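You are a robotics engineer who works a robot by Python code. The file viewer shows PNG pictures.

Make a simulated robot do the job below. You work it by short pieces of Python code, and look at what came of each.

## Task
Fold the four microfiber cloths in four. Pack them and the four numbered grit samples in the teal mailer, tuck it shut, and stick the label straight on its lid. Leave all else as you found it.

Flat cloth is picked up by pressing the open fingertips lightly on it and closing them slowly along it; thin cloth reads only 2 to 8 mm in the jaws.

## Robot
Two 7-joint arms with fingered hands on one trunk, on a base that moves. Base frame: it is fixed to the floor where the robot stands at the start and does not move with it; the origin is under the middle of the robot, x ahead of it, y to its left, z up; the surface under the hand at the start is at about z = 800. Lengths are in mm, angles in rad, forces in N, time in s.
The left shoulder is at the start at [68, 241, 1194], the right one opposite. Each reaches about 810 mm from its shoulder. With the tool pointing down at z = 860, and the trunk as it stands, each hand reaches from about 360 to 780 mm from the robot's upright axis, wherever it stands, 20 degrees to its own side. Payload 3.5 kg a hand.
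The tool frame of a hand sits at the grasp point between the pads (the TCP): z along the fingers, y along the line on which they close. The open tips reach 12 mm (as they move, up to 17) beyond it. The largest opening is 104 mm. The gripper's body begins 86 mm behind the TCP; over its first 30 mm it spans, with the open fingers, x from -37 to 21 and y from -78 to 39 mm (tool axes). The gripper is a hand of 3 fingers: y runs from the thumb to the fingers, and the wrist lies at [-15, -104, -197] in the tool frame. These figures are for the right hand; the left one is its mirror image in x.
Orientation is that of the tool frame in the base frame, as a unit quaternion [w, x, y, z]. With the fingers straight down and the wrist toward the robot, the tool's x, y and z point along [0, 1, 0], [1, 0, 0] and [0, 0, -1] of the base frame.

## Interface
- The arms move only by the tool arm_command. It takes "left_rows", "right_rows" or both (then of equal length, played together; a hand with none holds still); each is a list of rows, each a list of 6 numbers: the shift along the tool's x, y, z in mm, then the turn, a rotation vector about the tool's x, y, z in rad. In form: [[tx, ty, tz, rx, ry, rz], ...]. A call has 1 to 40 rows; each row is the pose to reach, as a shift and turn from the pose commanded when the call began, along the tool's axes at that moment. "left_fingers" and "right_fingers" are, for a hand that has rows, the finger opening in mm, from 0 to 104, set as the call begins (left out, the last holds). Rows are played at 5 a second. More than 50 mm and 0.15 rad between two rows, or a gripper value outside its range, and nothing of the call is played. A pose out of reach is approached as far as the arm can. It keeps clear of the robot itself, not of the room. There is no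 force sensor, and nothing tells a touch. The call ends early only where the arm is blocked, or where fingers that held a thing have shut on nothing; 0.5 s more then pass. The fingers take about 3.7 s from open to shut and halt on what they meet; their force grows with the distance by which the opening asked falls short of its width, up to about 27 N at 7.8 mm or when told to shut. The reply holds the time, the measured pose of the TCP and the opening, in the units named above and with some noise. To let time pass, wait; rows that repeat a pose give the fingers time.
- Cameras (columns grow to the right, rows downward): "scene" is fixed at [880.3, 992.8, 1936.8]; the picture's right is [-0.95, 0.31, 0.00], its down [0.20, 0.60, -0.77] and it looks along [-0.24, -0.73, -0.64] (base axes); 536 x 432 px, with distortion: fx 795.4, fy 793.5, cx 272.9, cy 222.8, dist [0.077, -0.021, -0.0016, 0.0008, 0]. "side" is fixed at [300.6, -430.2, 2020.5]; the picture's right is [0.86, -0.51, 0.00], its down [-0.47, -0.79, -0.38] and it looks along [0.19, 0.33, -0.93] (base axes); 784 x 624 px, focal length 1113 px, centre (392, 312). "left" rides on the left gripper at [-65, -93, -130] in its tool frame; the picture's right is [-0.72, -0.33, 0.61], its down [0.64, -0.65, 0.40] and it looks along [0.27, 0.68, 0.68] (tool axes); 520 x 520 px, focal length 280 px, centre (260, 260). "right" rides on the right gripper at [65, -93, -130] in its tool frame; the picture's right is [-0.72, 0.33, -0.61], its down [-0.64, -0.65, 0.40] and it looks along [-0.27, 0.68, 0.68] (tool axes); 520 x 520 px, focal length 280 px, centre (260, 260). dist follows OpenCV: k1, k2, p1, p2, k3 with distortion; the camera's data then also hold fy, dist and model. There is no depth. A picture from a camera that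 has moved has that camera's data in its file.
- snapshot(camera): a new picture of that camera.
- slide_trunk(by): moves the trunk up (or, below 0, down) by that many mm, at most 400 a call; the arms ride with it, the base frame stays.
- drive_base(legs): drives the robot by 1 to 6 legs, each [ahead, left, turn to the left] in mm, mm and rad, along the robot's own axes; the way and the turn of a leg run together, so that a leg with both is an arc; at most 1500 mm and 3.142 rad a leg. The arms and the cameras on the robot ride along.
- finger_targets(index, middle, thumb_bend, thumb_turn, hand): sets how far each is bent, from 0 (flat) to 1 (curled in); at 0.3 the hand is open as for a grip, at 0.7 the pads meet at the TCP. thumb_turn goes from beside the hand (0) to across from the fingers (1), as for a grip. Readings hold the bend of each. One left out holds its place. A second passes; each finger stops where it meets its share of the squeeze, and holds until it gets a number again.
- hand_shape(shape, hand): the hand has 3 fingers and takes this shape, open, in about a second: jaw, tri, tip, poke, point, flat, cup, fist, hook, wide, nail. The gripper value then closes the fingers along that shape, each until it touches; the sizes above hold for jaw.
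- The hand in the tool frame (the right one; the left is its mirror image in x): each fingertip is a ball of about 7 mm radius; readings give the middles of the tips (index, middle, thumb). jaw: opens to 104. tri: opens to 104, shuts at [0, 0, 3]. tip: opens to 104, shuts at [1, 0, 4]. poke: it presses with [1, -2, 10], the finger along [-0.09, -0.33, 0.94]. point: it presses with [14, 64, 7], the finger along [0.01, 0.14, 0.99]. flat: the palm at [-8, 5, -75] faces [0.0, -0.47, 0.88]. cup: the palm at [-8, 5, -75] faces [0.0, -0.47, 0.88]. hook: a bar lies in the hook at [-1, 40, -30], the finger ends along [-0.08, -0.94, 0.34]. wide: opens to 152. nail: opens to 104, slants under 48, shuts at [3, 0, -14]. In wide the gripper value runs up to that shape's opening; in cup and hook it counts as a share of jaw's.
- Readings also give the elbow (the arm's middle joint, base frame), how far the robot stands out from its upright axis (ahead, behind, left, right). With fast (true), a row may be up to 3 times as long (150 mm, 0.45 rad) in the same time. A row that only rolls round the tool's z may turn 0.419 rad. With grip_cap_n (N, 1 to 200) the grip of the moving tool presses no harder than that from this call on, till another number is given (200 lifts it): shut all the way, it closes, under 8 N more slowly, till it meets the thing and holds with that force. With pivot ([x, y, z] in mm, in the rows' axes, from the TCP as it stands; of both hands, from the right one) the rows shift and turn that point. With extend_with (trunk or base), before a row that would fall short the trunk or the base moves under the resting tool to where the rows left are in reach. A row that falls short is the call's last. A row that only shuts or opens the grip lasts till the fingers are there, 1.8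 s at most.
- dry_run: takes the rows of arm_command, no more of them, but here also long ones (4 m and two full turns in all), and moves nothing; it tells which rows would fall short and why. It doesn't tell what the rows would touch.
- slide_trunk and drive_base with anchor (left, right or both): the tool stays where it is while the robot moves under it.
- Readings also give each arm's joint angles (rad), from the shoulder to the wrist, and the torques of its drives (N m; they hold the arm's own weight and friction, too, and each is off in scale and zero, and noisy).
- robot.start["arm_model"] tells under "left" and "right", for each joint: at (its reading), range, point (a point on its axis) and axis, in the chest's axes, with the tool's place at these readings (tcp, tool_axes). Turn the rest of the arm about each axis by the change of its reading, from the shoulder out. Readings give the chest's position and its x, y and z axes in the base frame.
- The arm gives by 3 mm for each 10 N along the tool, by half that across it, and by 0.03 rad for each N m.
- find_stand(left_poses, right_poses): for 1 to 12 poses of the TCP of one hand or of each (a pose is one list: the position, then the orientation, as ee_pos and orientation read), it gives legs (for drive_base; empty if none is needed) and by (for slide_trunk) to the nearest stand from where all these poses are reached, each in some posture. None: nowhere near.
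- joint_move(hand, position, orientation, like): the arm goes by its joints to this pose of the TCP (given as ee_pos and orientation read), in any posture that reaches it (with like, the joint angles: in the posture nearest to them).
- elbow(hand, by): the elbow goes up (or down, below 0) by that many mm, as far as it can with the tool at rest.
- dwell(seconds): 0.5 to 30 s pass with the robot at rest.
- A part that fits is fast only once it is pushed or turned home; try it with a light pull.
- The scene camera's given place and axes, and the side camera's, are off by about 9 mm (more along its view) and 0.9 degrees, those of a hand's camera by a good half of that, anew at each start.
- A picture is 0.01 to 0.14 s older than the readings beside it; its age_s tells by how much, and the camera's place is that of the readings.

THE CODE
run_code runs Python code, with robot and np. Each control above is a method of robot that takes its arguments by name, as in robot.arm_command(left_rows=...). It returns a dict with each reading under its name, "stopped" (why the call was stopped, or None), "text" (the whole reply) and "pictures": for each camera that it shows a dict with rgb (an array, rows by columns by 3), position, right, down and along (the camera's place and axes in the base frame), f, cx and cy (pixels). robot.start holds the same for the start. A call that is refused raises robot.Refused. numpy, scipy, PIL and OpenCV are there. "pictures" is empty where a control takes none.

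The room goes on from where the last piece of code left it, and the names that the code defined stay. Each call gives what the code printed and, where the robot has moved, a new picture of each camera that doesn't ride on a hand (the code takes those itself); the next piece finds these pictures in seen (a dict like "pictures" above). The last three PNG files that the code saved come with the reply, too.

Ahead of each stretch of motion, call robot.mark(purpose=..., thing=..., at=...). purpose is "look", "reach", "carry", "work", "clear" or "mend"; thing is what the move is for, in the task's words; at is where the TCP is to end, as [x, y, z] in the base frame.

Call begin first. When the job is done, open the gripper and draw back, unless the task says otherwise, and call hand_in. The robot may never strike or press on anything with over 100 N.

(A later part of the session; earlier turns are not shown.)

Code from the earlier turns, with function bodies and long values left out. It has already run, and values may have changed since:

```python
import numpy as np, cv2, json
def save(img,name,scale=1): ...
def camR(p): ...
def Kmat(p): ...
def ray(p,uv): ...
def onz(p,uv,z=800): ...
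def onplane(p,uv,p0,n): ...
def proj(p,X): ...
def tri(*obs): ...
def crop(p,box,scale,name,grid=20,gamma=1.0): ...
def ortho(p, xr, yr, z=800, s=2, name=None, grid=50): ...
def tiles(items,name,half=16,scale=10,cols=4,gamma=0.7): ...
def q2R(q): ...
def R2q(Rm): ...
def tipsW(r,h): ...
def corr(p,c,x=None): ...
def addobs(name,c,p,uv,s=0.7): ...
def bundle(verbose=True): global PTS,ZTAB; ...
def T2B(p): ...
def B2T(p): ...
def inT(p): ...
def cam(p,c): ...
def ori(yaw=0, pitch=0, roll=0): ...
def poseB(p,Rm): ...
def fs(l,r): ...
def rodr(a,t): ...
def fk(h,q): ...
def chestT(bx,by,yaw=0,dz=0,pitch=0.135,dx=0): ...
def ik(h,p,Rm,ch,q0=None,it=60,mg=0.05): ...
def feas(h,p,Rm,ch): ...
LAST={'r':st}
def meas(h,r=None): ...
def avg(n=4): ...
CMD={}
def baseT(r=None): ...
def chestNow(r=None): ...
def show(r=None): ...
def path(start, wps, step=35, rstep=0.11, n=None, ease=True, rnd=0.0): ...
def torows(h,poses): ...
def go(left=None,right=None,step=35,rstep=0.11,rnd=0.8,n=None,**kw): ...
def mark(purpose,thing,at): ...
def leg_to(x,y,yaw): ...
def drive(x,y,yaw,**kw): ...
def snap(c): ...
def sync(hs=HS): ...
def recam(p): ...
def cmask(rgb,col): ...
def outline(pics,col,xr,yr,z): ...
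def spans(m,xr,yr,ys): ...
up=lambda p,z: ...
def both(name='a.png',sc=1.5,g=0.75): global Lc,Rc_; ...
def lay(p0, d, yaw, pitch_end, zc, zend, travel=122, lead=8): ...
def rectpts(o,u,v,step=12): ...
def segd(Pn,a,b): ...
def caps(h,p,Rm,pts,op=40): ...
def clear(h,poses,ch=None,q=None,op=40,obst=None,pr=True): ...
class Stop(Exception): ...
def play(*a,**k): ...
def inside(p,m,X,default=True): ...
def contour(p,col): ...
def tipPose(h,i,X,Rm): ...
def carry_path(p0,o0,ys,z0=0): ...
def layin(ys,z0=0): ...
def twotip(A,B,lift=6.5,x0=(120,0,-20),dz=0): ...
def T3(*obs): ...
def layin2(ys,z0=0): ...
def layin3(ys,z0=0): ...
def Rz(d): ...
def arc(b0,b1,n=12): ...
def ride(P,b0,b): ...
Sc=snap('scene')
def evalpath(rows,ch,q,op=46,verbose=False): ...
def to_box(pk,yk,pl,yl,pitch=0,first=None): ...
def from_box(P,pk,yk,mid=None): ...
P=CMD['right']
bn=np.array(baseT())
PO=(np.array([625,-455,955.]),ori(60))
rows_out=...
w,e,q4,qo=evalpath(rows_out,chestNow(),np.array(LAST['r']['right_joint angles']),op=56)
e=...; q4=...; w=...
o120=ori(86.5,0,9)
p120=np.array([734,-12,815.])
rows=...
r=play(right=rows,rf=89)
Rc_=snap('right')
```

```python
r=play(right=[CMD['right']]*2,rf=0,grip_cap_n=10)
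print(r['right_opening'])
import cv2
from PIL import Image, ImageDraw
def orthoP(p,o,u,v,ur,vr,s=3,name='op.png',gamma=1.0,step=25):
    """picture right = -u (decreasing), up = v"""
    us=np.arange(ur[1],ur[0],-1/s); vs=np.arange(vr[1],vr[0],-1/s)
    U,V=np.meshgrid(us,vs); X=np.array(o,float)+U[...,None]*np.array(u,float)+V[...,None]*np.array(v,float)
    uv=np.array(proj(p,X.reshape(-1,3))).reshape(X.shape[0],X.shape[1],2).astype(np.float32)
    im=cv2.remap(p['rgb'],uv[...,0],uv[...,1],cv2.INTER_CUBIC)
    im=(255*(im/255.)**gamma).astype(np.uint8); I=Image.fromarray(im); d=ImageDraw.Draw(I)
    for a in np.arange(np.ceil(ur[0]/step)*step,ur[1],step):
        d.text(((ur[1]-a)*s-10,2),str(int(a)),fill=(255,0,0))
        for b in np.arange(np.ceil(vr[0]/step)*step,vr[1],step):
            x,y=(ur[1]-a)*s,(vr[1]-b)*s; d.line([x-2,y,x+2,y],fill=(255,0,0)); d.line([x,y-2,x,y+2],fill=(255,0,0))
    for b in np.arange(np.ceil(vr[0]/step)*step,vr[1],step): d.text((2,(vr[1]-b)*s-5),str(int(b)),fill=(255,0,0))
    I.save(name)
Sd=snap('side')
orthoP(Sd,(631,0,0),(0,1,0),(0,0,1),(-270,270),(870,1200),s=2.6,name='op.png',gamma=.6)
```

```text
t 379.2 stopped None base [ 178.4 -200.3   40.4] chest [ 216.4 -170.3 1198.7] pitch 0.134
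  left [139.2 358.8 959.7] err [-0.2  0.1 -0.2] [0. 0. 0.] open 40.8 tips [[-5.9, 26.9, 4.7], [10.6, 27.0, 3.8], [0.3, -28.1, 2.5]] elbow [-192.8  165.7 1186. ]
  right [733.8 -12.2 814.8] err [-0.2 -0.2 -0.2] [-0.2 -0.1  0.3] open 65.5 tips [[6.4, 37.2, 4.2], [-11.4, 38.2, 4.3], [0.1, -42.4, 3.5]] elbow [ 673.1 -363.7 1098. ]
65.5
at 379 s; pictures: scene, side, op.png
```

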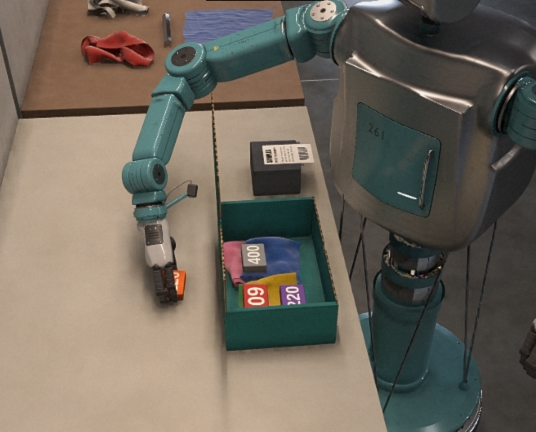

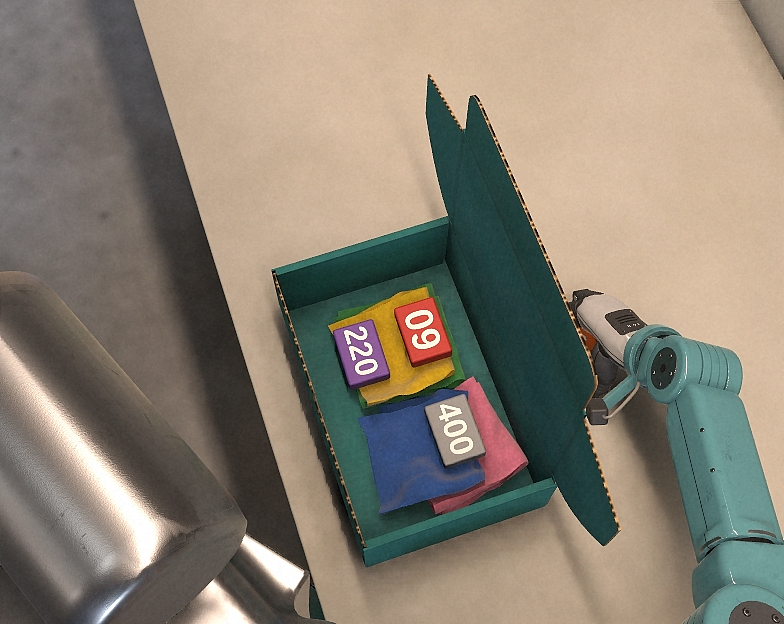

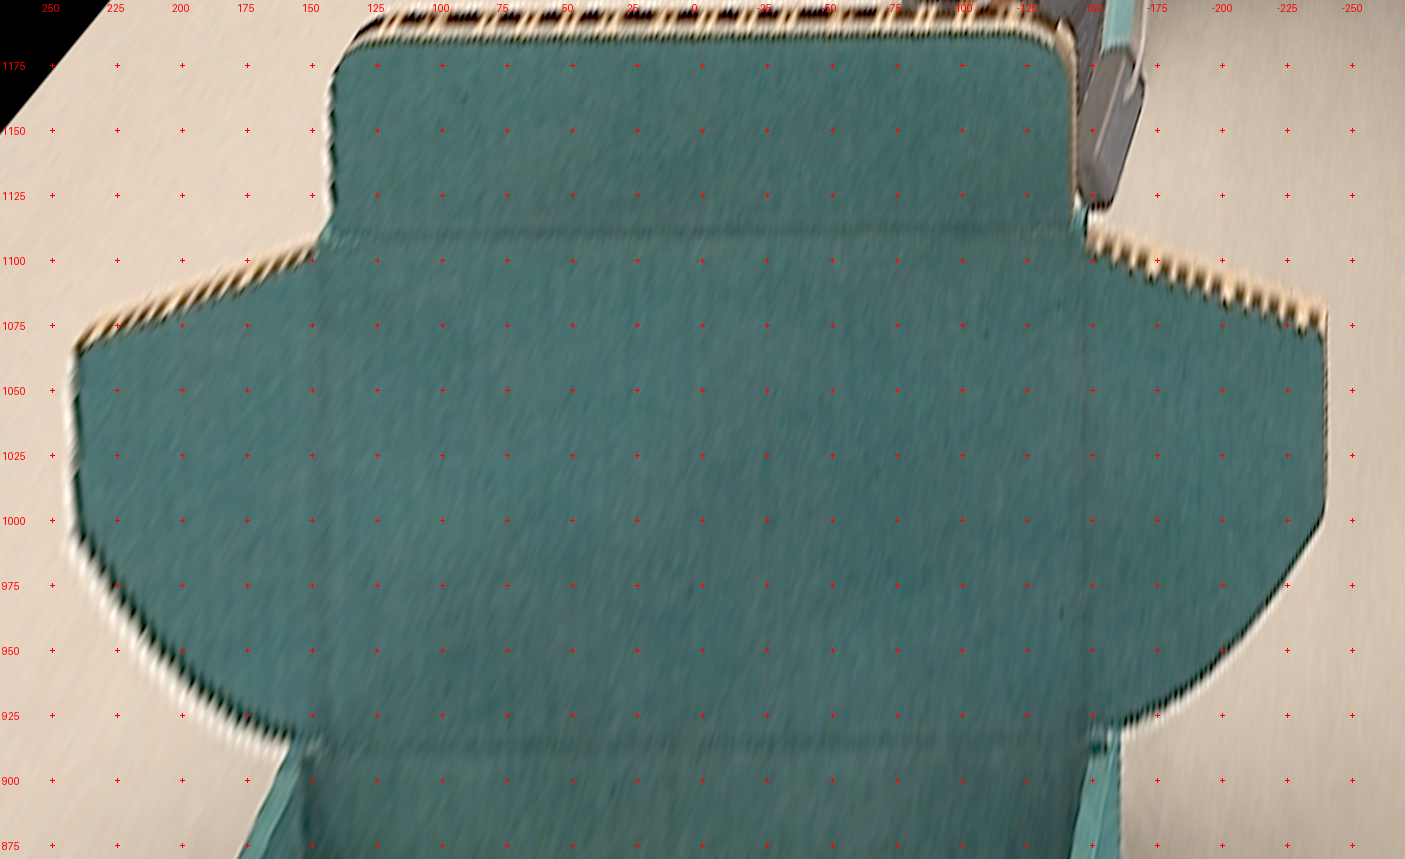

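```python
def tipP(h,X,R,op=90):
    """TCP pose that puts the index fingertip's middle at X"""
    t=np.array([6.0 if h=='right' else -6.0, op/2+7, 3.7])
    return (np.array(X,float)-R@t, R)
tests={'right':[('place',(np.array([502,-58,826.]),ori(90,0,9))),('pass',(np.array([572,-320,960.]),ori(80))),
                ('stop',tipP('right',(623,-10,1050),ori(50,70))),('stop2',tipP('right',(623,-10,1050),ori(65,70))),
                ('f0',tipP('right',(646,-226,1000),ori(90,25))),('f1',tipP('right',(552,-152,1000),ori(90,25))),('f2',tipP('right',(500,-152,950),ori(90,25))),
                ('top',tipP('right',(490,-30,985),ori(45,15))),('top2',tipP('right',(470,-60,912),ori(45,15)))],
       'left':[('t0',tipP('left',(646,0,1165),ori(-45,0))),('t1',tipP('left',(570,0,1085),ori(-45,0))),('t0b',tipP('left',(646,0,1165),ori(-45,20))),
               ('f0',tipP('left',(646,231,1000),ori(-90,25))),('f1',tipP('left',(552,157,1000),ori(-90,25))),
               ('front',tipP('left',(432,20,945),ori(-50,40))),('front2',tipP('left',(432,20,945),ori(-70,30)))]}
for bx in (60,100,140,170):
    ch=chestT(bx,2,0,0); out=[]
    for h in tests:
        for nm,P in tests[h]:
            f_=feas(h,P[0],P[1],ch); out.append(f"{h[0]}:{nm}={f_[1]:.0f}")
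    print(bx,' '.join(out))
ch=chestT(120,2,0,0)
for h in tests:
    for nm,P in tests[h]:
        f_=feas(h,P[0],P[1],ch); c=clear(h,[P],ch=ch,q=f_[0],op=90,pr=False); print(h,nm,np.round(P[0]),np.round(f_[0],1),np.round(c[3][3]),np.round(c[3][5]),{k:v[:2] for k,v in c[0].items()})
```

```text
60 r:place=0 r:pass=0 r:stop=0 r:stop2=0 r:f0=3 r:f1=0 r:f2=0 r:top=1 r:top2=0 l:t0=0 l:t1=0 l:t0b=0 l:f0=3 l:f1=0 l:front=0 l:front2=0
100 r:place=0 r:pass=0 r:stop=0 r:stop2=0 r:f0=0 r:f1=0 r:f2=0 r:top=30 r:top2=25 l:t0=0 l:t1=0 l:t0b=0 l:f0=0 l:f1=0 l:front=13 l:front2=0
140 r:place=0 r:pass=0 r:stop=0 r:stop2=0 r:f0=0 r:f1=0 r:f2=0 r:top=58 r:top2=50 l:t0=0 l:t1=0 l:t0b=0 l:f0=0 l:f1=0 l:front=26 l:front2=16
170 r:place=0 r:pass=0 r:stop=0 r:stop2=0 r:f0=0 r:f1=0 r:f2=0 r:top=79 r:top2=67 l:t0=0 l:t1=0 l:t0b=0 l:f0=0 l:f1=0 l:front=32 l:front2=31
right place [502. -58. 826.] [ 0.6  0.4 -0.7  1.8  1.2 -1.5 -0.7] [ 343. -344.  957.] [ 548. -162. 1019.] {'lid': (34, 'wrist'), 'walls': (8, 'thumb2'), 'disp': (26, 'elbow')}
right pass [ 572. -320.  960.] [ 0.7  0.9 -0.3  1.7  1.6 -1.7 -1. ] [ 314. -473. 1051.] [ 569. -425. 1157.] {'lid': (33, 'fing2'), 'walls': (108, 'fing'), 'disp': (59, 'thumb')}
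right stop [ 614.  -30. 1002.] [ 0.6  0.7 -0.9  2.   1.   0.3 -0.2] [ 300. -420.  980.] [ 483. -209.  972.] {'lid': (-9, 'fing'), 'walls': (32, 'wrist'), 'disp': (42, 'fore')}
right stop2 [ 619.  -32. 1002.] [ 0.4  0.3 -0.3  1.7  2.1 -0.8 -1.5] [ 278. -322.  918.] [ 540. -239.  972.] {'lid': (-10, 'fing'), 'walls': (27, 'cam'), 'disp': (10, 'fore')}
right f0 [ 652. -275.  981.] [ 1.   0.6 -0.3  1.   1.8 -1.8 -1.4] [ 396. -410. 1059.] [ 667. -453. 1116.] {'lid': (5, 'fing2'), 'walls': (105, 'fing'), 'disp': (108, 'elbow')}
right f1 [ 558. -201.  981.] [ 0.6  0.7 -0.2  1.7  1.9 -1.5 -1. ] [ 321. -437. 1009.] [ 573. -379. 1116.] {'lid': (36, 'palm'), 'walls': (81, 'fing'), 'disp': (77, 'thumb')}
right f2 [ 506. -201.  931.] [ 0.4  0.8 -0.2  1.9  1.9 -1.4 -1.1] [ 261. -453.  994.] [ 521. -379. 1066.] {'lid': (88, 'palm'), 'walls': (31, 'fing'), 'disp': (33, 'thumb2')}
right top [458. -70. 975.] [ 0.6  0.5 -0.5  2.5  0.8 -1.6  0.3] [ 325. -378.  964.] [ 424. -187. 1143.] {'lid': (115, 'fing2'), 'walls': (45, 'thumb'), 'disp': (43, 'elbow')}
right top2 [ 438. -100.  902.] [ 0.1  0.7 -0.5  2.5  0.7 -1.   0.1] [ 230. -461.  993.] [ 385. -234. 1046.] {'lid': (135, 'fing2'), 'walls': (18, 'thumb'), 'disp': (110, 'fore')}
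left t0 [ 613.   41. 1169.] [ 1.8  0.5 -1.1  1.7  1.4 -1.5  0.5] [ 467.  353. 1225.] [ 550.  126. 1366.] {'lid': (4, 'fing'), 'walls': (262, 'thumb'), 'disp': (409, 'fing')}
left t1 [ 537.   41. 1089.] [ 1.6  0.6 -1.1  2.2  1.3 -1.5  0.8] [ 453.  385. 1183.] [ 474.  126. 1286.] {'lid': (29, 'fing2'), 'walls': (185, 'thumb'), 'disp': (349, 'fing')}
left t0b [ 615.   40. 1151.] [ 1.6  0.7 -1.1  2.1  1.2 -1.1  0.6] [ 437.  413. 1186.] [ 508.  167. 1300.] {'lid': (4, 'fing'), 'walls': (229, 'thumb'), 'disp': (409, 'fing')}
left f0 [652. 280. 981.] [ 1.3  0.9 -1.   1.   2.3 -1.5 -1.5] [ 387.  457. 1119.] [ 667.  458. 1116.] {'lid': (5, 'fing2'), 'walls': (105, 'fing'), 'disp': (538, 'fing')}
left f1 [558. 206. 981.] [ 1.2  1.1 -1.1  1.7  2.4 -1.1 -1.3] [ 321.  505. 1126.] [ 573.  384. 1116.] {'lid': (36, 'palm'), 'walls': (81, 'fing'), 'disp': (456, 'fing')}
left front [409.  56. 914.] [ 0.5  1.1 -1.5  2.5 -1.  -0.5  1.6] [ 256.  498. 1047.] [297. 231. 972.] {'lid': (180, 'fing'), 'walls': (27, 'fing'), 'disp': (315, 'fing')}
left front2 [422.  66. 922.] [ 1.1  1.2 -1.6  2.5  0.4 -0.2  0.5] [ 300.  510. 1109.] [ 378.  251. 1036.] {'lid': (178, 'fing2'), 'walls': (15, 'thumb'), 'disp': (313, 'fing')}
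at 379 s; pictures: none, as the robot has not moved
```

```python
bC=np.array([95,2,0.]); bn=np.array(baseT())
PO=(np.array([742,-290,960.]),ori(100,0,4))
rows=path(CMD['right'],[(p120+[2,-2,25],o120),(p120+[8,-14,58],o120),(np.array([752,-140,910.]),ori(92,0,8)),PO],step=35,rnd=.8)
w,e,q4,qo=evalpath(rows,chestNow(),np.array(LAST['r']['right_joint angles']),op=66); print(len(rows),w,e)
for bb in arc(bn,bC,8):
    pr=ride(PO,bn,bb); print(np.round(bb),np.round(pr[0]),clear('right',[pr],ch=chestT(*bb),q=qo,op=66,pr=False)[0])
r=play(right=rows,dry=True); assert 'every row' in r['text']
```

```text
12 {'lid': (29, 'cam', 0), 'walls': (70, 'cam', 0), 'disp': (187, 'elbow', 0)} 0.2
[ 178. -200.   40.] [ 742. -290.  960.] {'lid': (87, 'fing2', 0), 'walls': (134, 'fing', 0), 'disp': (190, 'fing', 0)}
[ 158. -176.   35.] [ 710. -322.  960.] {'lid': (64, 'fing2', 0), 'walls': (139, 'fing', 0), 'disp': (158, 'fing', 0)}
[ 140. -149.   29.] [ 674. -350.  960.] {'lid': (55, 'fing2', 0), 'walls': (150, 'fing2', 0), 'disp': (129, 'fing', 0)}
[ 125. -121.   23.] [ 637. -375.  960.] {'lid': (64, 'fing2', 0), 'walls': (166, 'fing2', 0), 'disp': (97, 'thumb', 0)}
[113. -92.  17.] [ 596. -395.  960.] {'lid': (87, 'fing2', 0), 'walls': (185, 'fing2', 0), 'disp': (73, 'fing', 0)}
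[104. -61.  12.] [ 554. -412.  960.] {'lid': (116, 'fing2', 0), 'walls': (202, 'fing2', 0), 'disp': (55, 'fing', 0)}
[ 98. -30.   6.] [ 511. -424.  960.] {'lid': (148, 'fing2', 0), 'walls': (216, 'fing2', 0), 'disp': (52, 'fing', 0)}
[95.  2.  0.] [ 466. -432.  960.] {'lid': (181, 'fing2', 0), 'walls': (226, 'fing2', 0), 'disp': (52, 'fing', 0)}
dry: every row is in reach
right fingertips at the last pose, as now bent (base frame): [[658.0, -403.0, 956.0], [675.0, -404.0, 955.0], [661.0, -483.0, 957.0]]
at 379 s; pictures: scene, side
```

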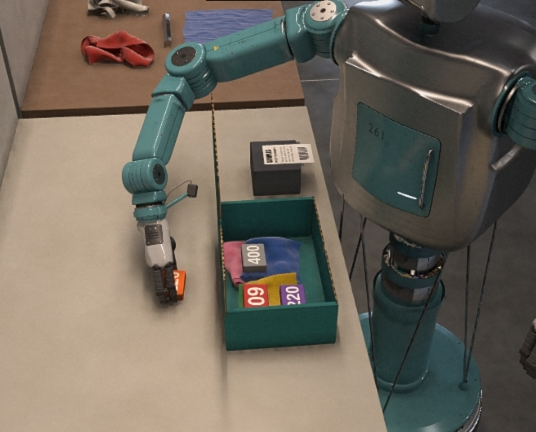

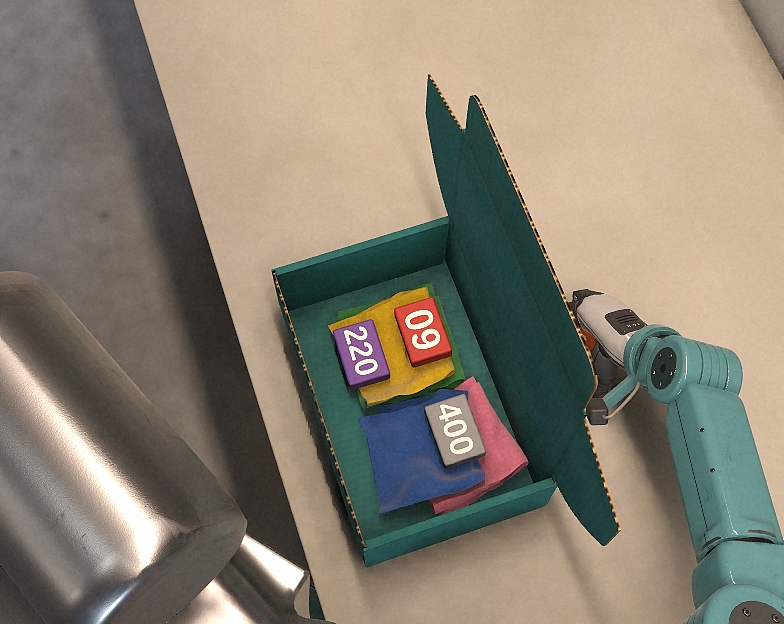

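```python
mark('carry','grit sample 120',(502,-50,826))
r=play(right=rows)
r=drive(*bC)
Rc_=snap('right'); both('b.png')
pl=np.array([500,-48,825.]); opl=ori(90,0,9)
rows=path(CMD['right'],[(np.array([490,-250,965.]),ori(78,0,6)),(np.array([500,-85,955.]),ori(88,0,9)),(pl+[0,0,75],opl),(pl+[0,0,30],opl),(pl,opl)],step=36,rnd=.8)
print(len(rows),evalpath(rows,chestNow(),np.array(LAST['r']['right_joint angles']),op=78,verbose=True)[:3])
r=play(right=rows,dry=True); print(r['text'][:200])
```

```text
t 382.0 stopped None base [ 178.4 -200.3   40.4] chest [ 216.5 -170.2 1198. ] pitch 0.134
  left [139.1 358.8 959.7] err [-0.3  0.  -0.2] [0. 0. 0.] open 40.8 tips [[-5.9, 26.9, 4.7], [10.6, 27.0, 3.8], [0.3, -28.1, 2.5]] elbow [-192.8  165.7 1185. ]
  right [ 741.6 -289.8  960. ] err [-0.4  0.2  0. ] [-0.1  0.2 -0.1] open 65.5 tips [[6.4, 37.2, 4.2], [-11.4, 38.2, 4.3], [0.1, -42.4, 3.5]] elbow [ 583.5 -571.6 1204. ]
t 384.4 stopped None base [92.6 -3.1  0.8] chest [ 144.6   -2.8 1198. ] pitch 0.134
  left [423.  453.6 959.9] err [0. 0. 0.] [0. 0. 0.] open 40.8 tips [[-5.9, 26.9, 4.7], [10.6, 27.0, 3.8], [0.3, -28.1, 2.5]] elbow [  44.6  517.4 1185. ]
  right [ 472.3 -430.4  959.8] err [0. 0. 0.] [0. 0. 0.] open 66.2 tips [[6.4, 37.2, 4.2], [-11.4, 38.2, 4.3], [0.5, -41.5, 3.0]] elbow [ 170.3 -545.2 1204. ]
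0 [ 474. -414.  960.] (157, 'fing2') 0 [ 176. -546. 1201.] [ 1.3  1.7 -1.3  1.8  2.2 -1.1 -1. ]
1 [ 477. -380.  961.] (135, 'fing2') 0 [ 191. -545. 1195.] [ 1.3  1.6 -1.3  1.9  2.1 -1.1 -1. ]
2 [ 480. -347.  962.] (118, 'fing2') 0 [ 208. -543. 1187.] [ 1.3  1.5 -1.3  1.9  2.1 -1.1 -0.9]
3 [ 484. -313.  963.] (110, 'fing2') 0 [ 230. -539. 1179.] [ 1.3  1.5 -1.3  2.   2.  -1.1 -0.8]
4 [ 487. -280.  964.] (100, 'palm') 0 [ 253. -532. 1170.] [ 1.3  1.4 -1.3  2.   2.  -1.1 -0.8]
5 [ 490. -246.  964.] (92, 'palm') 0 [ 279. -522. 1161.] [ 1.3  1.3 -1.3  2.   1.9 -1.1 -0.7]
6 [ 492. -213.  963.] (83, 'wrist') 0 [ 305. -510. 1153.] [ 1.3  1.2 -1.3  2.   1.9 -1.1 -0.6]
7 [ 494. -179.  961.] (70, 'wrist') 0 [ 330. -493. 1145.] [ 1.4  1.1 -1.3  2.   1.9 -1.1 -0.6]
8 [ 496. -146.  959.] (58, 'wrist') 0 [ 356. -473. 1139.] [ 1.4  1.  -1.3  2.   1.8 -1.1 -0.5]
9 [ 498. -112.  956.] (51, 'wrist') 0 [ 379. -450. 1133.] [ 1.4  0.9 -1.3  2.   1.8 -1.1 -0.5]
10 [500. -84. 945.] (42, 'wrist') 0 [ 396. -428. 1125.] [ 1.4  0.8 -1.3  1.9  1.8 -1.1 -0.4]
11 [500. -63. 922.] (37, 'wrist') 0 [ 405. -411. 1112.] [ 1.3  0.7 -1.4  1.9  1.7 -1.1 -0.5]
12 [500. -51. 892.] (35, 'wrist') 0 [ 408. -398. 1097.] [ 1.3  0.6 -1.4  1.8  1.7 -1.  -0.5]
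13 [500. -48. 859.] (36, 'wrist') 0 [ 405. -392. 1082.] [ 1.2  0.6 -1.4  1.8  1.6 -1.  -0.5]
14 [500. -48. 835.] (36, 'wrist') 0 [ 402. -389. 1072.] [ 1.2  0.6 -1.5  1.7  1.6 -1.  -0.6]
15 [500. -48. 825.] (36, 'wrist') 0 [ 401. -387. 1067.] [ 1.2  0.6 -1.5  1.7  1.6 -0.9 -0.6]
16 ({'lid': (35, 'wrist', 12), 'walls': (23, 'thumb2', 13), 'disp': (52, 'fing', 0)}, 0.2, np.float64(2.03))
dry: every row is in reach
right fingertips at the last pose, as now bent (base frame): [[480.0, -115.0, 822.0], [496.0, -118.0, 819.0], [468.0, -194.0, 822.0]]
every row is in reach
right fingertips at the last pose, as now bent (base frame): [[480.0, -115.0, 822.0], [496.0, -118.0, 819.0], [468.0, -194.0, 822.0]]
at 384 s; pictures: scene, side, b.png
```

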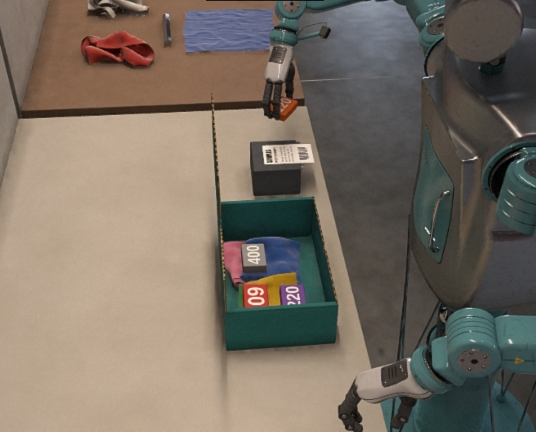

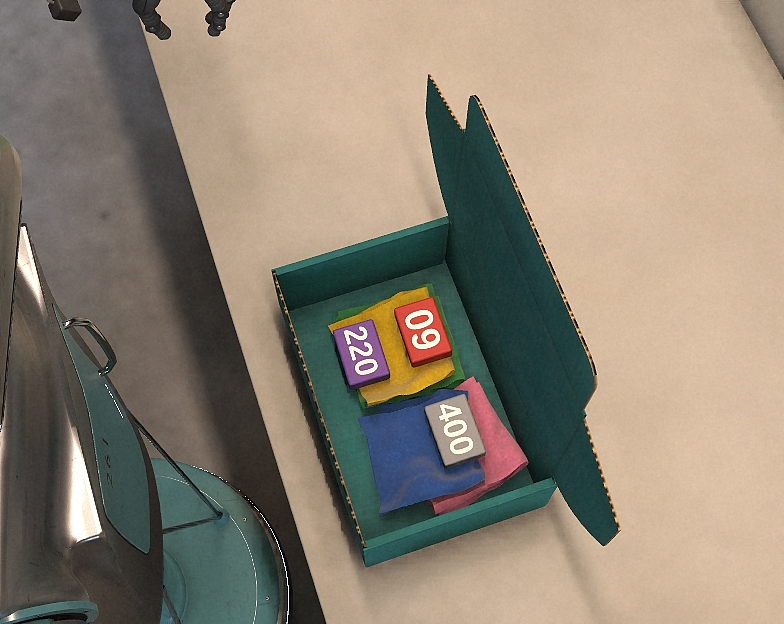

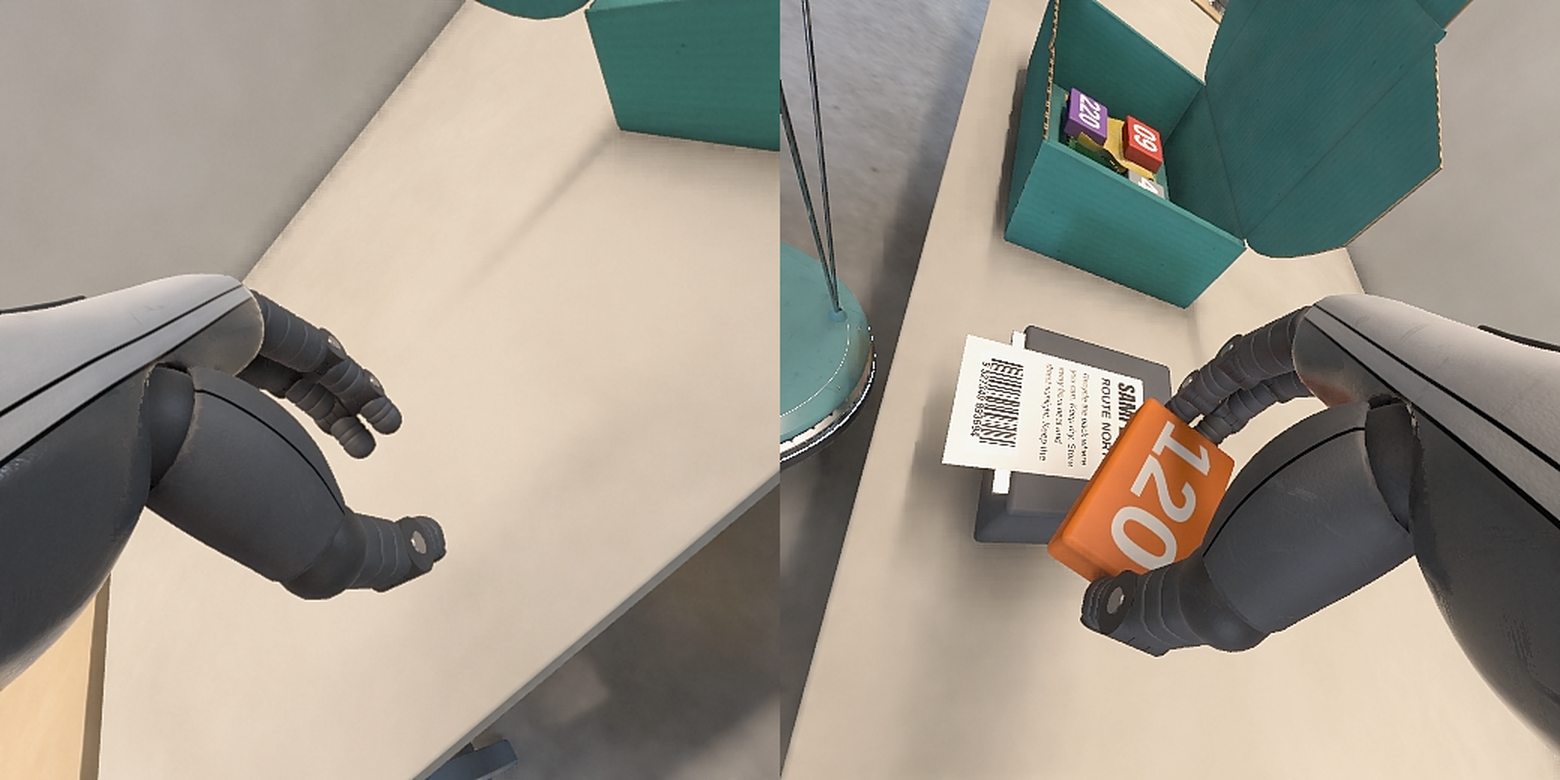

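```python
RLab1=Rc_; ScLab=snap('scene')
orthoP(RLab1,(631.5,0,0),(0,1,0),(0,0,1),(-270,270),(870,1200),s=2.6,name='op.png',gamma=.7)
r=play(right=rows)
Rc_=snap('right'); save(Rc_['rgb'],'r.png')
```

```text
t 387.9 stopped None base [92.5 -2.7  0.8] chest [ 144.1   -1.8 1199. ] pitch 0.133
  left [422.9 454.4 959.8] err [-0.1  0.8 -0.1] [0. 0. 0.] open 40.8 tips [[-5.9, 26.9, 4.7], [10.6, 27.0, 3.8], [0.3, -28.1, 2.5]] elbow [  44.4  518.4 1186. ]
  right [499.7 -47.  825.4] err [-0.3  1.   0.4] [ 0.2 -0.1  0.1] open 64.6 tips [[6.9, 37.9, 4.9], [-10.2, 38.0, 4.2], [0.2, -41.9, 3.2]] elbow [ 398.5 -385.8 1065. ]
at 389 s; pictures: scene, side, op.png, r.png
```

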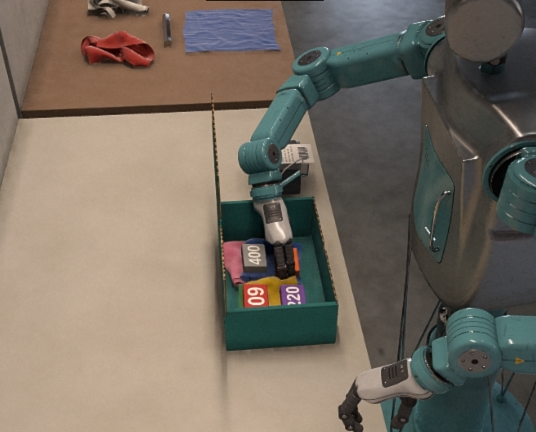

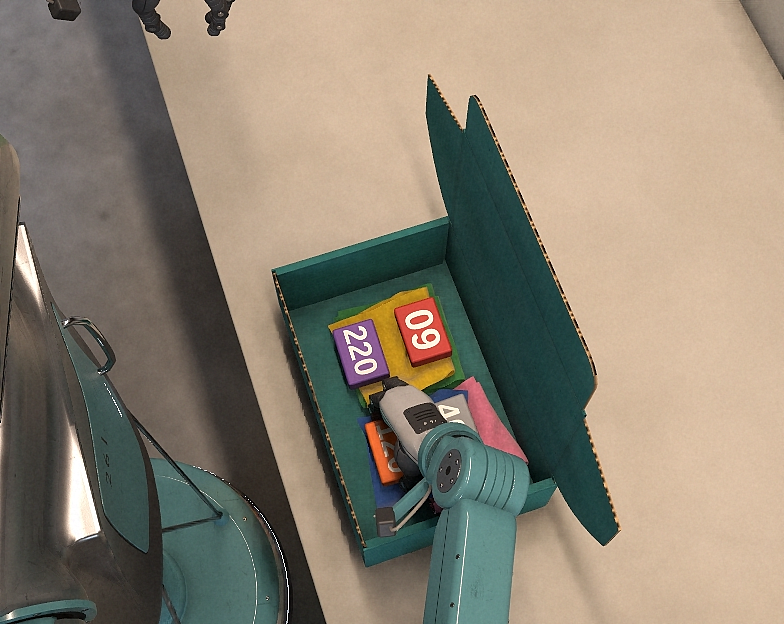

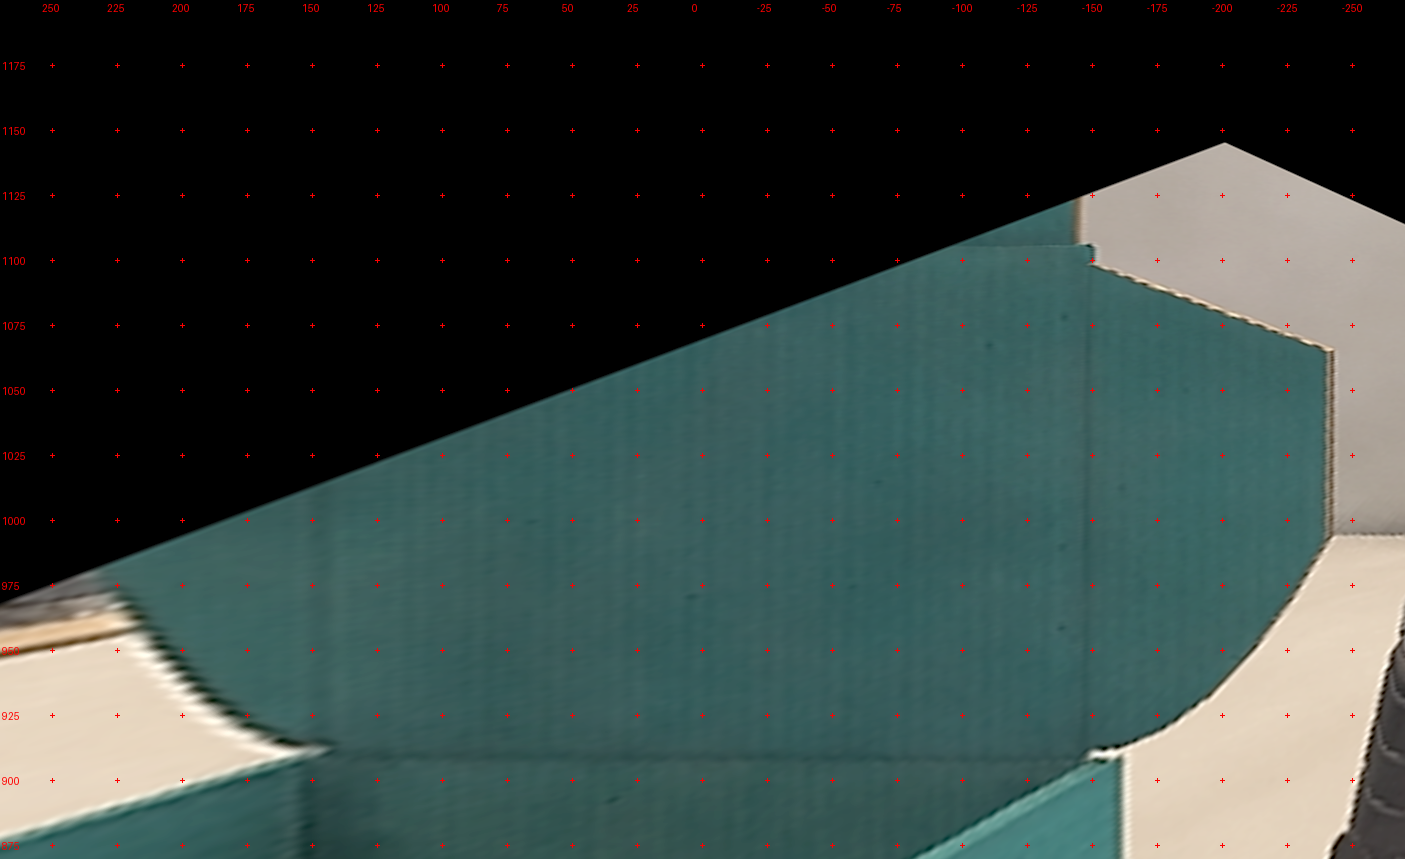

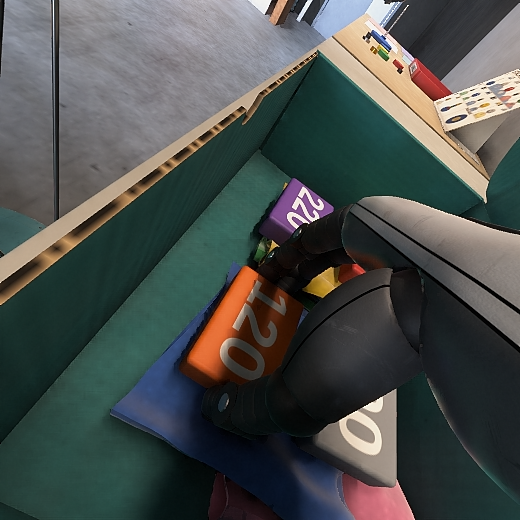

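```python
def tipsT(h,op):
    s=1 if h=='right' else -1
    return np.array([[6*s,op/2+7,3.7],[-11*s,op/2+7,3.7],[0,-(op/2+7.5),3.2]])
def lead(h,X,R,n,op=90):
    """TCP pose so that the fingertip (index or middle) that leads along n has its middle at X"""
    T_=tipsT(h,op)[:2]@R.T; i=np.argmax(T_@np.array(n,float))
    return (np.array(X,float)-T_[i],R)
XI,XO,ZH,LL=632.7,635.7,906.5,197.5
Rstop=lead('right',(XI-8,-8,1050),ori(52,70),(1,0,0))
Lt0=lead('left',(XO+10,0,1166),ori(-45,0),(-1,0,0))
print(Rstop[0],Lt0[0])
P=CMD['right']
wr=[(P[0]+[0,0,45],P[1]),(np.array([503,-50,925.]),ori(82,10,6)),(np.array([545,-50,975.]),ori(64,48,0)),(Rstop[0]+[-22,-4,-2],ori(53,68)),Rstop]
wl=[(np.array([480,340,1090.]),ori(-22)),(np.array([560,150,1205.]),ori(-40)),(Lt0[0]+[0,8,42],Lt0[1]),Lt0]
n=19
rr=[P]*3+path(P,wr,n=n-3,rnd=.8); rl=path(CMD['left'],wl,n=n,rnd=.8)
print(evalpath(rr,chestNow(),np.array(LAST['r']['right_joint angles']),op=90,verbose=True)[:3])
print(clear('left',rl,op=90)[:2])
r=play(left=rl,right=rr,dry=True); print(r['text'][:300])
crop(Rc_,(150,30,350,200),5,'c3.png')
```

```text
[ 602.9  -18.  1002.4] [ 613.2   41.  1169.7]
0 [500. -48. 825.] (36, 'wrist') 0 [ 399. -386. 1065.] [ 1.2  0.6 -1.4  1.7  1.6 -1.  -0.6]
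1 [500. -48. 825.] (36, 'wrist') 0 [ 399. -386. 1065.] [ 1.2  0.6 -1.4  1.7  1.6 -1.  -0.6]
2 [500. -48. 825.] (36, 'wrist') 0 [ 399. -386. 1065.] [ 1.2  0.6 -1.4  1.7  1.6 -1.  -0.6]
3 [500. -48. 843.] (35, 'wrist') 0 [ 401. -389. 1073.] [ 1.2  0.6 -1.4  1.7  1.6 -1.  -0.6]
4 [501. -48. 875.] (38, 'wrist') 0 [ 402. -397. 1086.] [ 1.2  0.6 -1.4  1.8  1.6 -1.  -0.5]
5 [502. -49. 902.] (50, 'wrist') 0 [ 391. -417. 1092.] [ 1.2  0.7 -1.4  1.9  1.6 -0.9 -0.4]
6 [505. -50. 923.] (59, 'wrist') 0 [ 378. -434. 1095.] [ 1.2  0.8 -1.3  2.   1.6 -0.8 -0.4]
7 [510. -50. 933.] (65, 'wrist') 0 [ 365. -446. 1092.] [ 1.2  0.8 -1.3  2.   1.6 -0.7 -0.4]
8 [516. -50. 940.] (70, 'wrist') 0 [ 351. -456. 1088.] [ 1.1  0.9 -1.3  2.   1.6 -0.6 -0.4]
9 [522. -50. 948.] (75, 'wrist') 0 [ 338. -465. 1084.] [ 1.1  0.9 -1.2  2.1  1.6 -0.5 -0.5]
10 [528. -50. 955.] (73, 'fing2') 0 [ 326. -471. 1078.] [ 1.   1.  -1.2  2.1  1.6 -0.4 -0.5]
11 [534. -50. 962.] (67, 'fing') 0 [ 315. -474. 1071.] [ 0.9  1.  -1.2  2.1  1.7 -0.3 -0.6]
12 [540. -50. 969.] (60, 'fing') 0 [ 303. -475. 1059.] [ 0.8  1.  -1.1  2.1  1.8 -0.2 -0.7]
13 [548. -47. 977.] (52, 'fing') 0 [ 289. -467. 1034.] [ 0.7  0.9 -1.   2.1  1.9 -0.2 -0.9]
14 [557. -40. 984.] (43, 'fing') 0 [ 273. -448. 1001.] [ 0.5  0.8 -0.8  2.1  1.9 -0.2 -1.1]
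15 [567. -33. 991.] (34, 'fing') 0 [ 255. -418.  966.] [ 0.4  0.7 -0.7  2.   2.  -0.2 -1.2]
16 [579. -25. 998.] (23, 'fing') 0 [ 237. -375.  934.] [ 0.3  0.5 -0.5  2.   2.  -0.3 -1.4]
17 [ 593.  -20. 1001.] (11, 'fing') 0 [ 234. -346.  920.] [ 0.3  0.4 -0.5  1.9  2.  -0.3 -1.5]
18 [ 603.  -18. 1002.] (1, 'fing') 0 [ 239. -334.  917.] [ 0.3  0.4 -0.4  1.9  2.  -0.3 -1.5]
({'lid': (1, 'fing', 18), 'walls': (16, 'thumb2', 4), 'disp': (32, 'fore', 18)}, 0.2, np.float64(2.09))
left clear {'lid': (4, 'fing', 17), 'walls': (223, 'fing', 7), 'disp': (410, 'fing', 18)} ikerr 0.2
({'lid': (4, 'fing', 17), 'walls': (223, 'fing', 7), 'disp': (410, 'fing', 18)}, np.float64(0.18754587650274002))
dry: every row is in reach
left fingertips at the last pose, as now bent (base frame): [[617.0, -116.0, 1166.0], [631.0, -107.0, 1166.0], [593.0, -67.0, 1167.0]]
right fingertips at the last pose, as now bent (base frame): [[593.0, -129.0, 1037.0], [604.0, -142.0, 1037.0], [576.0, -153.0, 962.0]]
every row is in reach
left fingertips at the last pose, as now bent (base frame): [[617.0, -116.0, 1166.0], [631.0, -107.0, 1166.0], [593.0, -67.0, 1167.0]]
right fingertips at the last pose, as now bent (base frame): [[593.0, -129.0, 1037.0], [604.0, -142.0, 1037.0], [576.0, -153.0, 962.0]]
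at 392 s; pictures: scene, side, c3.png
```

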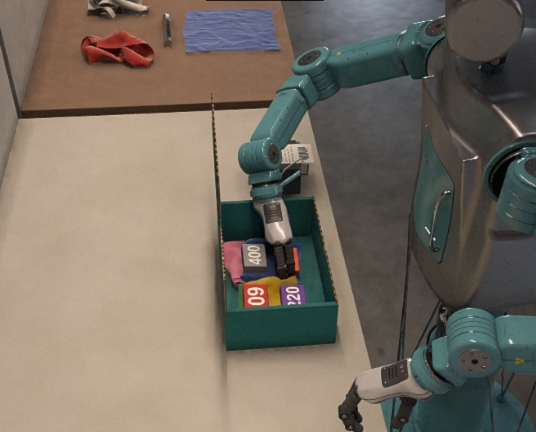

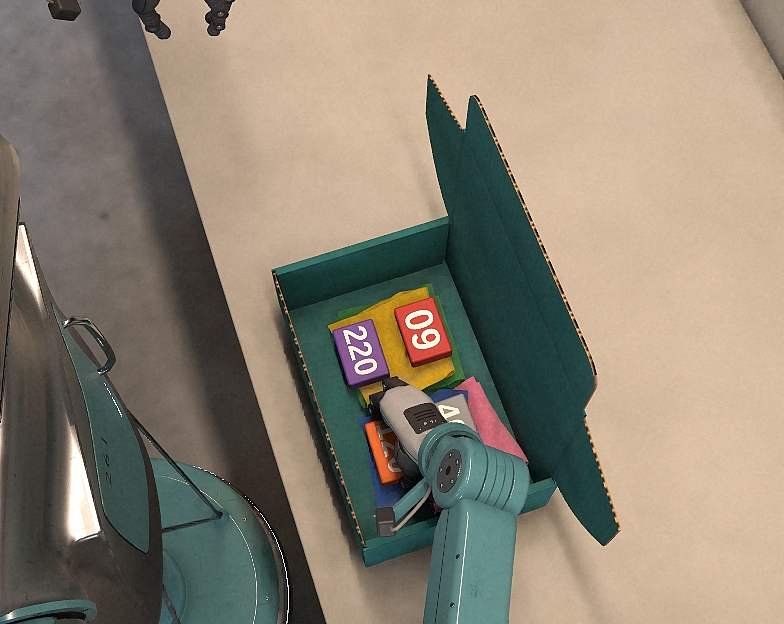

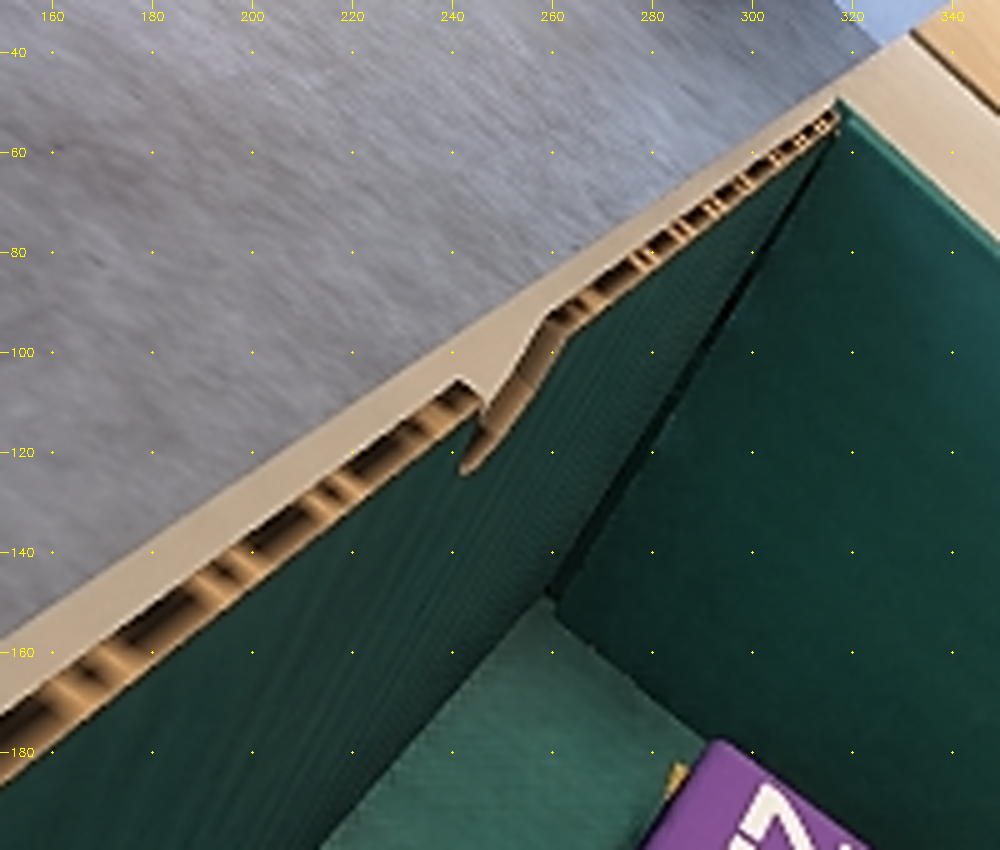

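```python
def lidframe(th):
    a=np.radians(th); s=np.array([-np.sin(a),0,np.cos(a)]); n=np.array([-np.cos(a),0,-np.sin(a)])  # along lid, inward normal
    return np.array([634.2,0,ZH]),s,n
def tuckframe(th,ph):
    H,s,n=lidframe(th); b=np.radians(ph); C=H+LL*s
    return C, s*np.cos(b)+n*np.sin(b), n*np.cos(b)-s*np.sin(b)   # crease, along flap, inward normal
def tuckpts(th,ph):
    C,t,m=tuckframe(th,ph)
    return np.array([C+d*t+[0,y,0] for d in np.arange(0,76,7.5) for y in np.arange(-140,145,8)])
q=np.array(LAST['r']['right_joint angles'])
for z in (1050,1040,1030):
  for pt in (62,70,78):
    S=lead('right',(XI-8,-8,z),ori(52,pt),(1,0,0))
    print(z,pt,[clear('right',[S],op=90,obst={'t':tuckpts(0,ph)},pr=False)[0]['t'][:2] for ph in (90,100,110,120)],clear('right',[S],op=90,pr=False)[0]['walls'][:2])
for c_ in caps('right',np.zeros(3),np.eye(3),np.zeros((7,3)),90): print(c_)
```

```text
1050 62 [(6, 'fing2'), (0, 'palm'), (-11, 'palm'), (-16, 'palm')] (55, 'cam')
1050 70 [(10, 'fing2'), (4, 'fing2'), (-3, 'fing2'), (-11, 'fing2')] (28, 'wrist')
1050 78 [(14, 'fing2'), (7, 'fing2'), (0, 'fing2'), (-8, 'fing2')] (-4, 'wrist')
1040 62 [(16, 'fing2'), (10, 'palm'), (-2, 'palm'), (-10, 'fing2')] (46, 'cam')
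1040 70 [(20, 'fing2'), (14, 'fing2'), (7, 'fing2'), (-2, 'fing2')] (20, 'wrist')
1040 78 [(24, 'fing2'), (17, 'fing2'), (9, 'fing2'), (1, 'fing2')] (-12, 'wrist')
1030 62 [(26, 'fing2'), (20, 'palm'), (8, 'palm'), (-1, 'palm')] (36, 'cam')
1030 70 [(30, 'fing2'), (23, 'fing2'), (16, 'fing2'), (7, 'fing2')] (11, 'wrist')
1030 78 [(34, 'fing2'), (27, 'fing2'), (19, 'fing2'), (10, 'fing2')] (-19, 'wrist')
('thumb', array([  0., -52.,   3.]), array([  0., -67., -30.]), 9)
('thumb2', array([  0., -67., -30.]), array([  0., -45., -85.]), 15)
('fing', array([-2., 52.,  3.]), array([ -2.,  70., -30.]), 15)
('fing2', array([ -2.,  70., -30.]), array([ -2.,  22., -90.]), 16)
('palm', array([ -8.,  10., -98.]), array([ -12.,  -55., -140.]), 31)
('wrist', array([ -15.,  -65., -158.]), array([ -15., -104., -197.]), 52)
('cam', array([  65.,  -93., -130.]), array([  65., -100., -140.]), 24)
('fore', array([0., 0., 0.]), array([0., 0., 0.]), 43)
('elbow', array([0., 0., 0.]), array([0., 0., 0.]), 62)
('upper', array([0., 0., 0.]), array([0., 0., 0.]), 52)
at 392 s; pictures: none, as the robot has not moved
```

```python
Rstop=lead('right',(XI-8.5,-8,1040),ori(52,68),(1,0,0))
P=CMD['right']
wr=[(P[0]+[0,0,45],P[1]),(np.array([503,-50,922.]),ori(82,10,6)),(np.array([545,-50,968.]),ori(64,46,0)),(Rstop[0]+[-22,-4,-2],ori(53,66)),Rstop]
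n=18
rr=path(P,wr,n=n,rnd=.8); rl=path(CMD['left'],wl,n=n,rnd=.8)
r=play(left=rl,right=rr,dry=True); assert 'every row' in r['text']
mark('clear','grit sample 120',P[0]+[0,0,45])
r=play(right=[P]*2,rf=80,quiet=True)
mark('reach','teal mailer tuck flap',Lt0[0])
r=play(left=rl,right=rr,lf=90,rf=90)
both('b.png')
```

```text
dry: every row is in reach
left fingertips at the last pose, as now bent (base frame): [[617.0, -116.0, 1166.0], [631.0, -107.0, 1166.0], [593.0, -67.0, 1167.0]]
right fingertips at the last pose, as now bent (base frame): [[592.0, -130.0, 1027.0], [603.0, -143.0, 1027.0], [573.0, -155.0, 953.0]]
t 400.1 stopped None base [92.5 -2.7  0.8] chest [ 144.4   -1.9 1198.1] pitch 0.134
  left [ 612.9   41.8 1169.8] err [-0.3  0.8  0.1] [-0.1  0.2  0.1] open 90.2 tips [[-5.8, 52.5, 4.0], [10.8, 52.8, 4.7], [-0.3, -53.5, 3.0]] elbow [ 426.7  361.4 1277. ]
  right [600.6 -18.6 993.3] err [-0.8  0.7  0.1] [-0.  -0.1 -0. ] open 91.0 tips [[5.8, 52.1, 3.7], [-10.4, 52.1, 4.3], [0.2, -52.2, 3.1]] elbow [ 238.1 -340.   918. ]
at 400 s; pictures: scene, side, b.png
```

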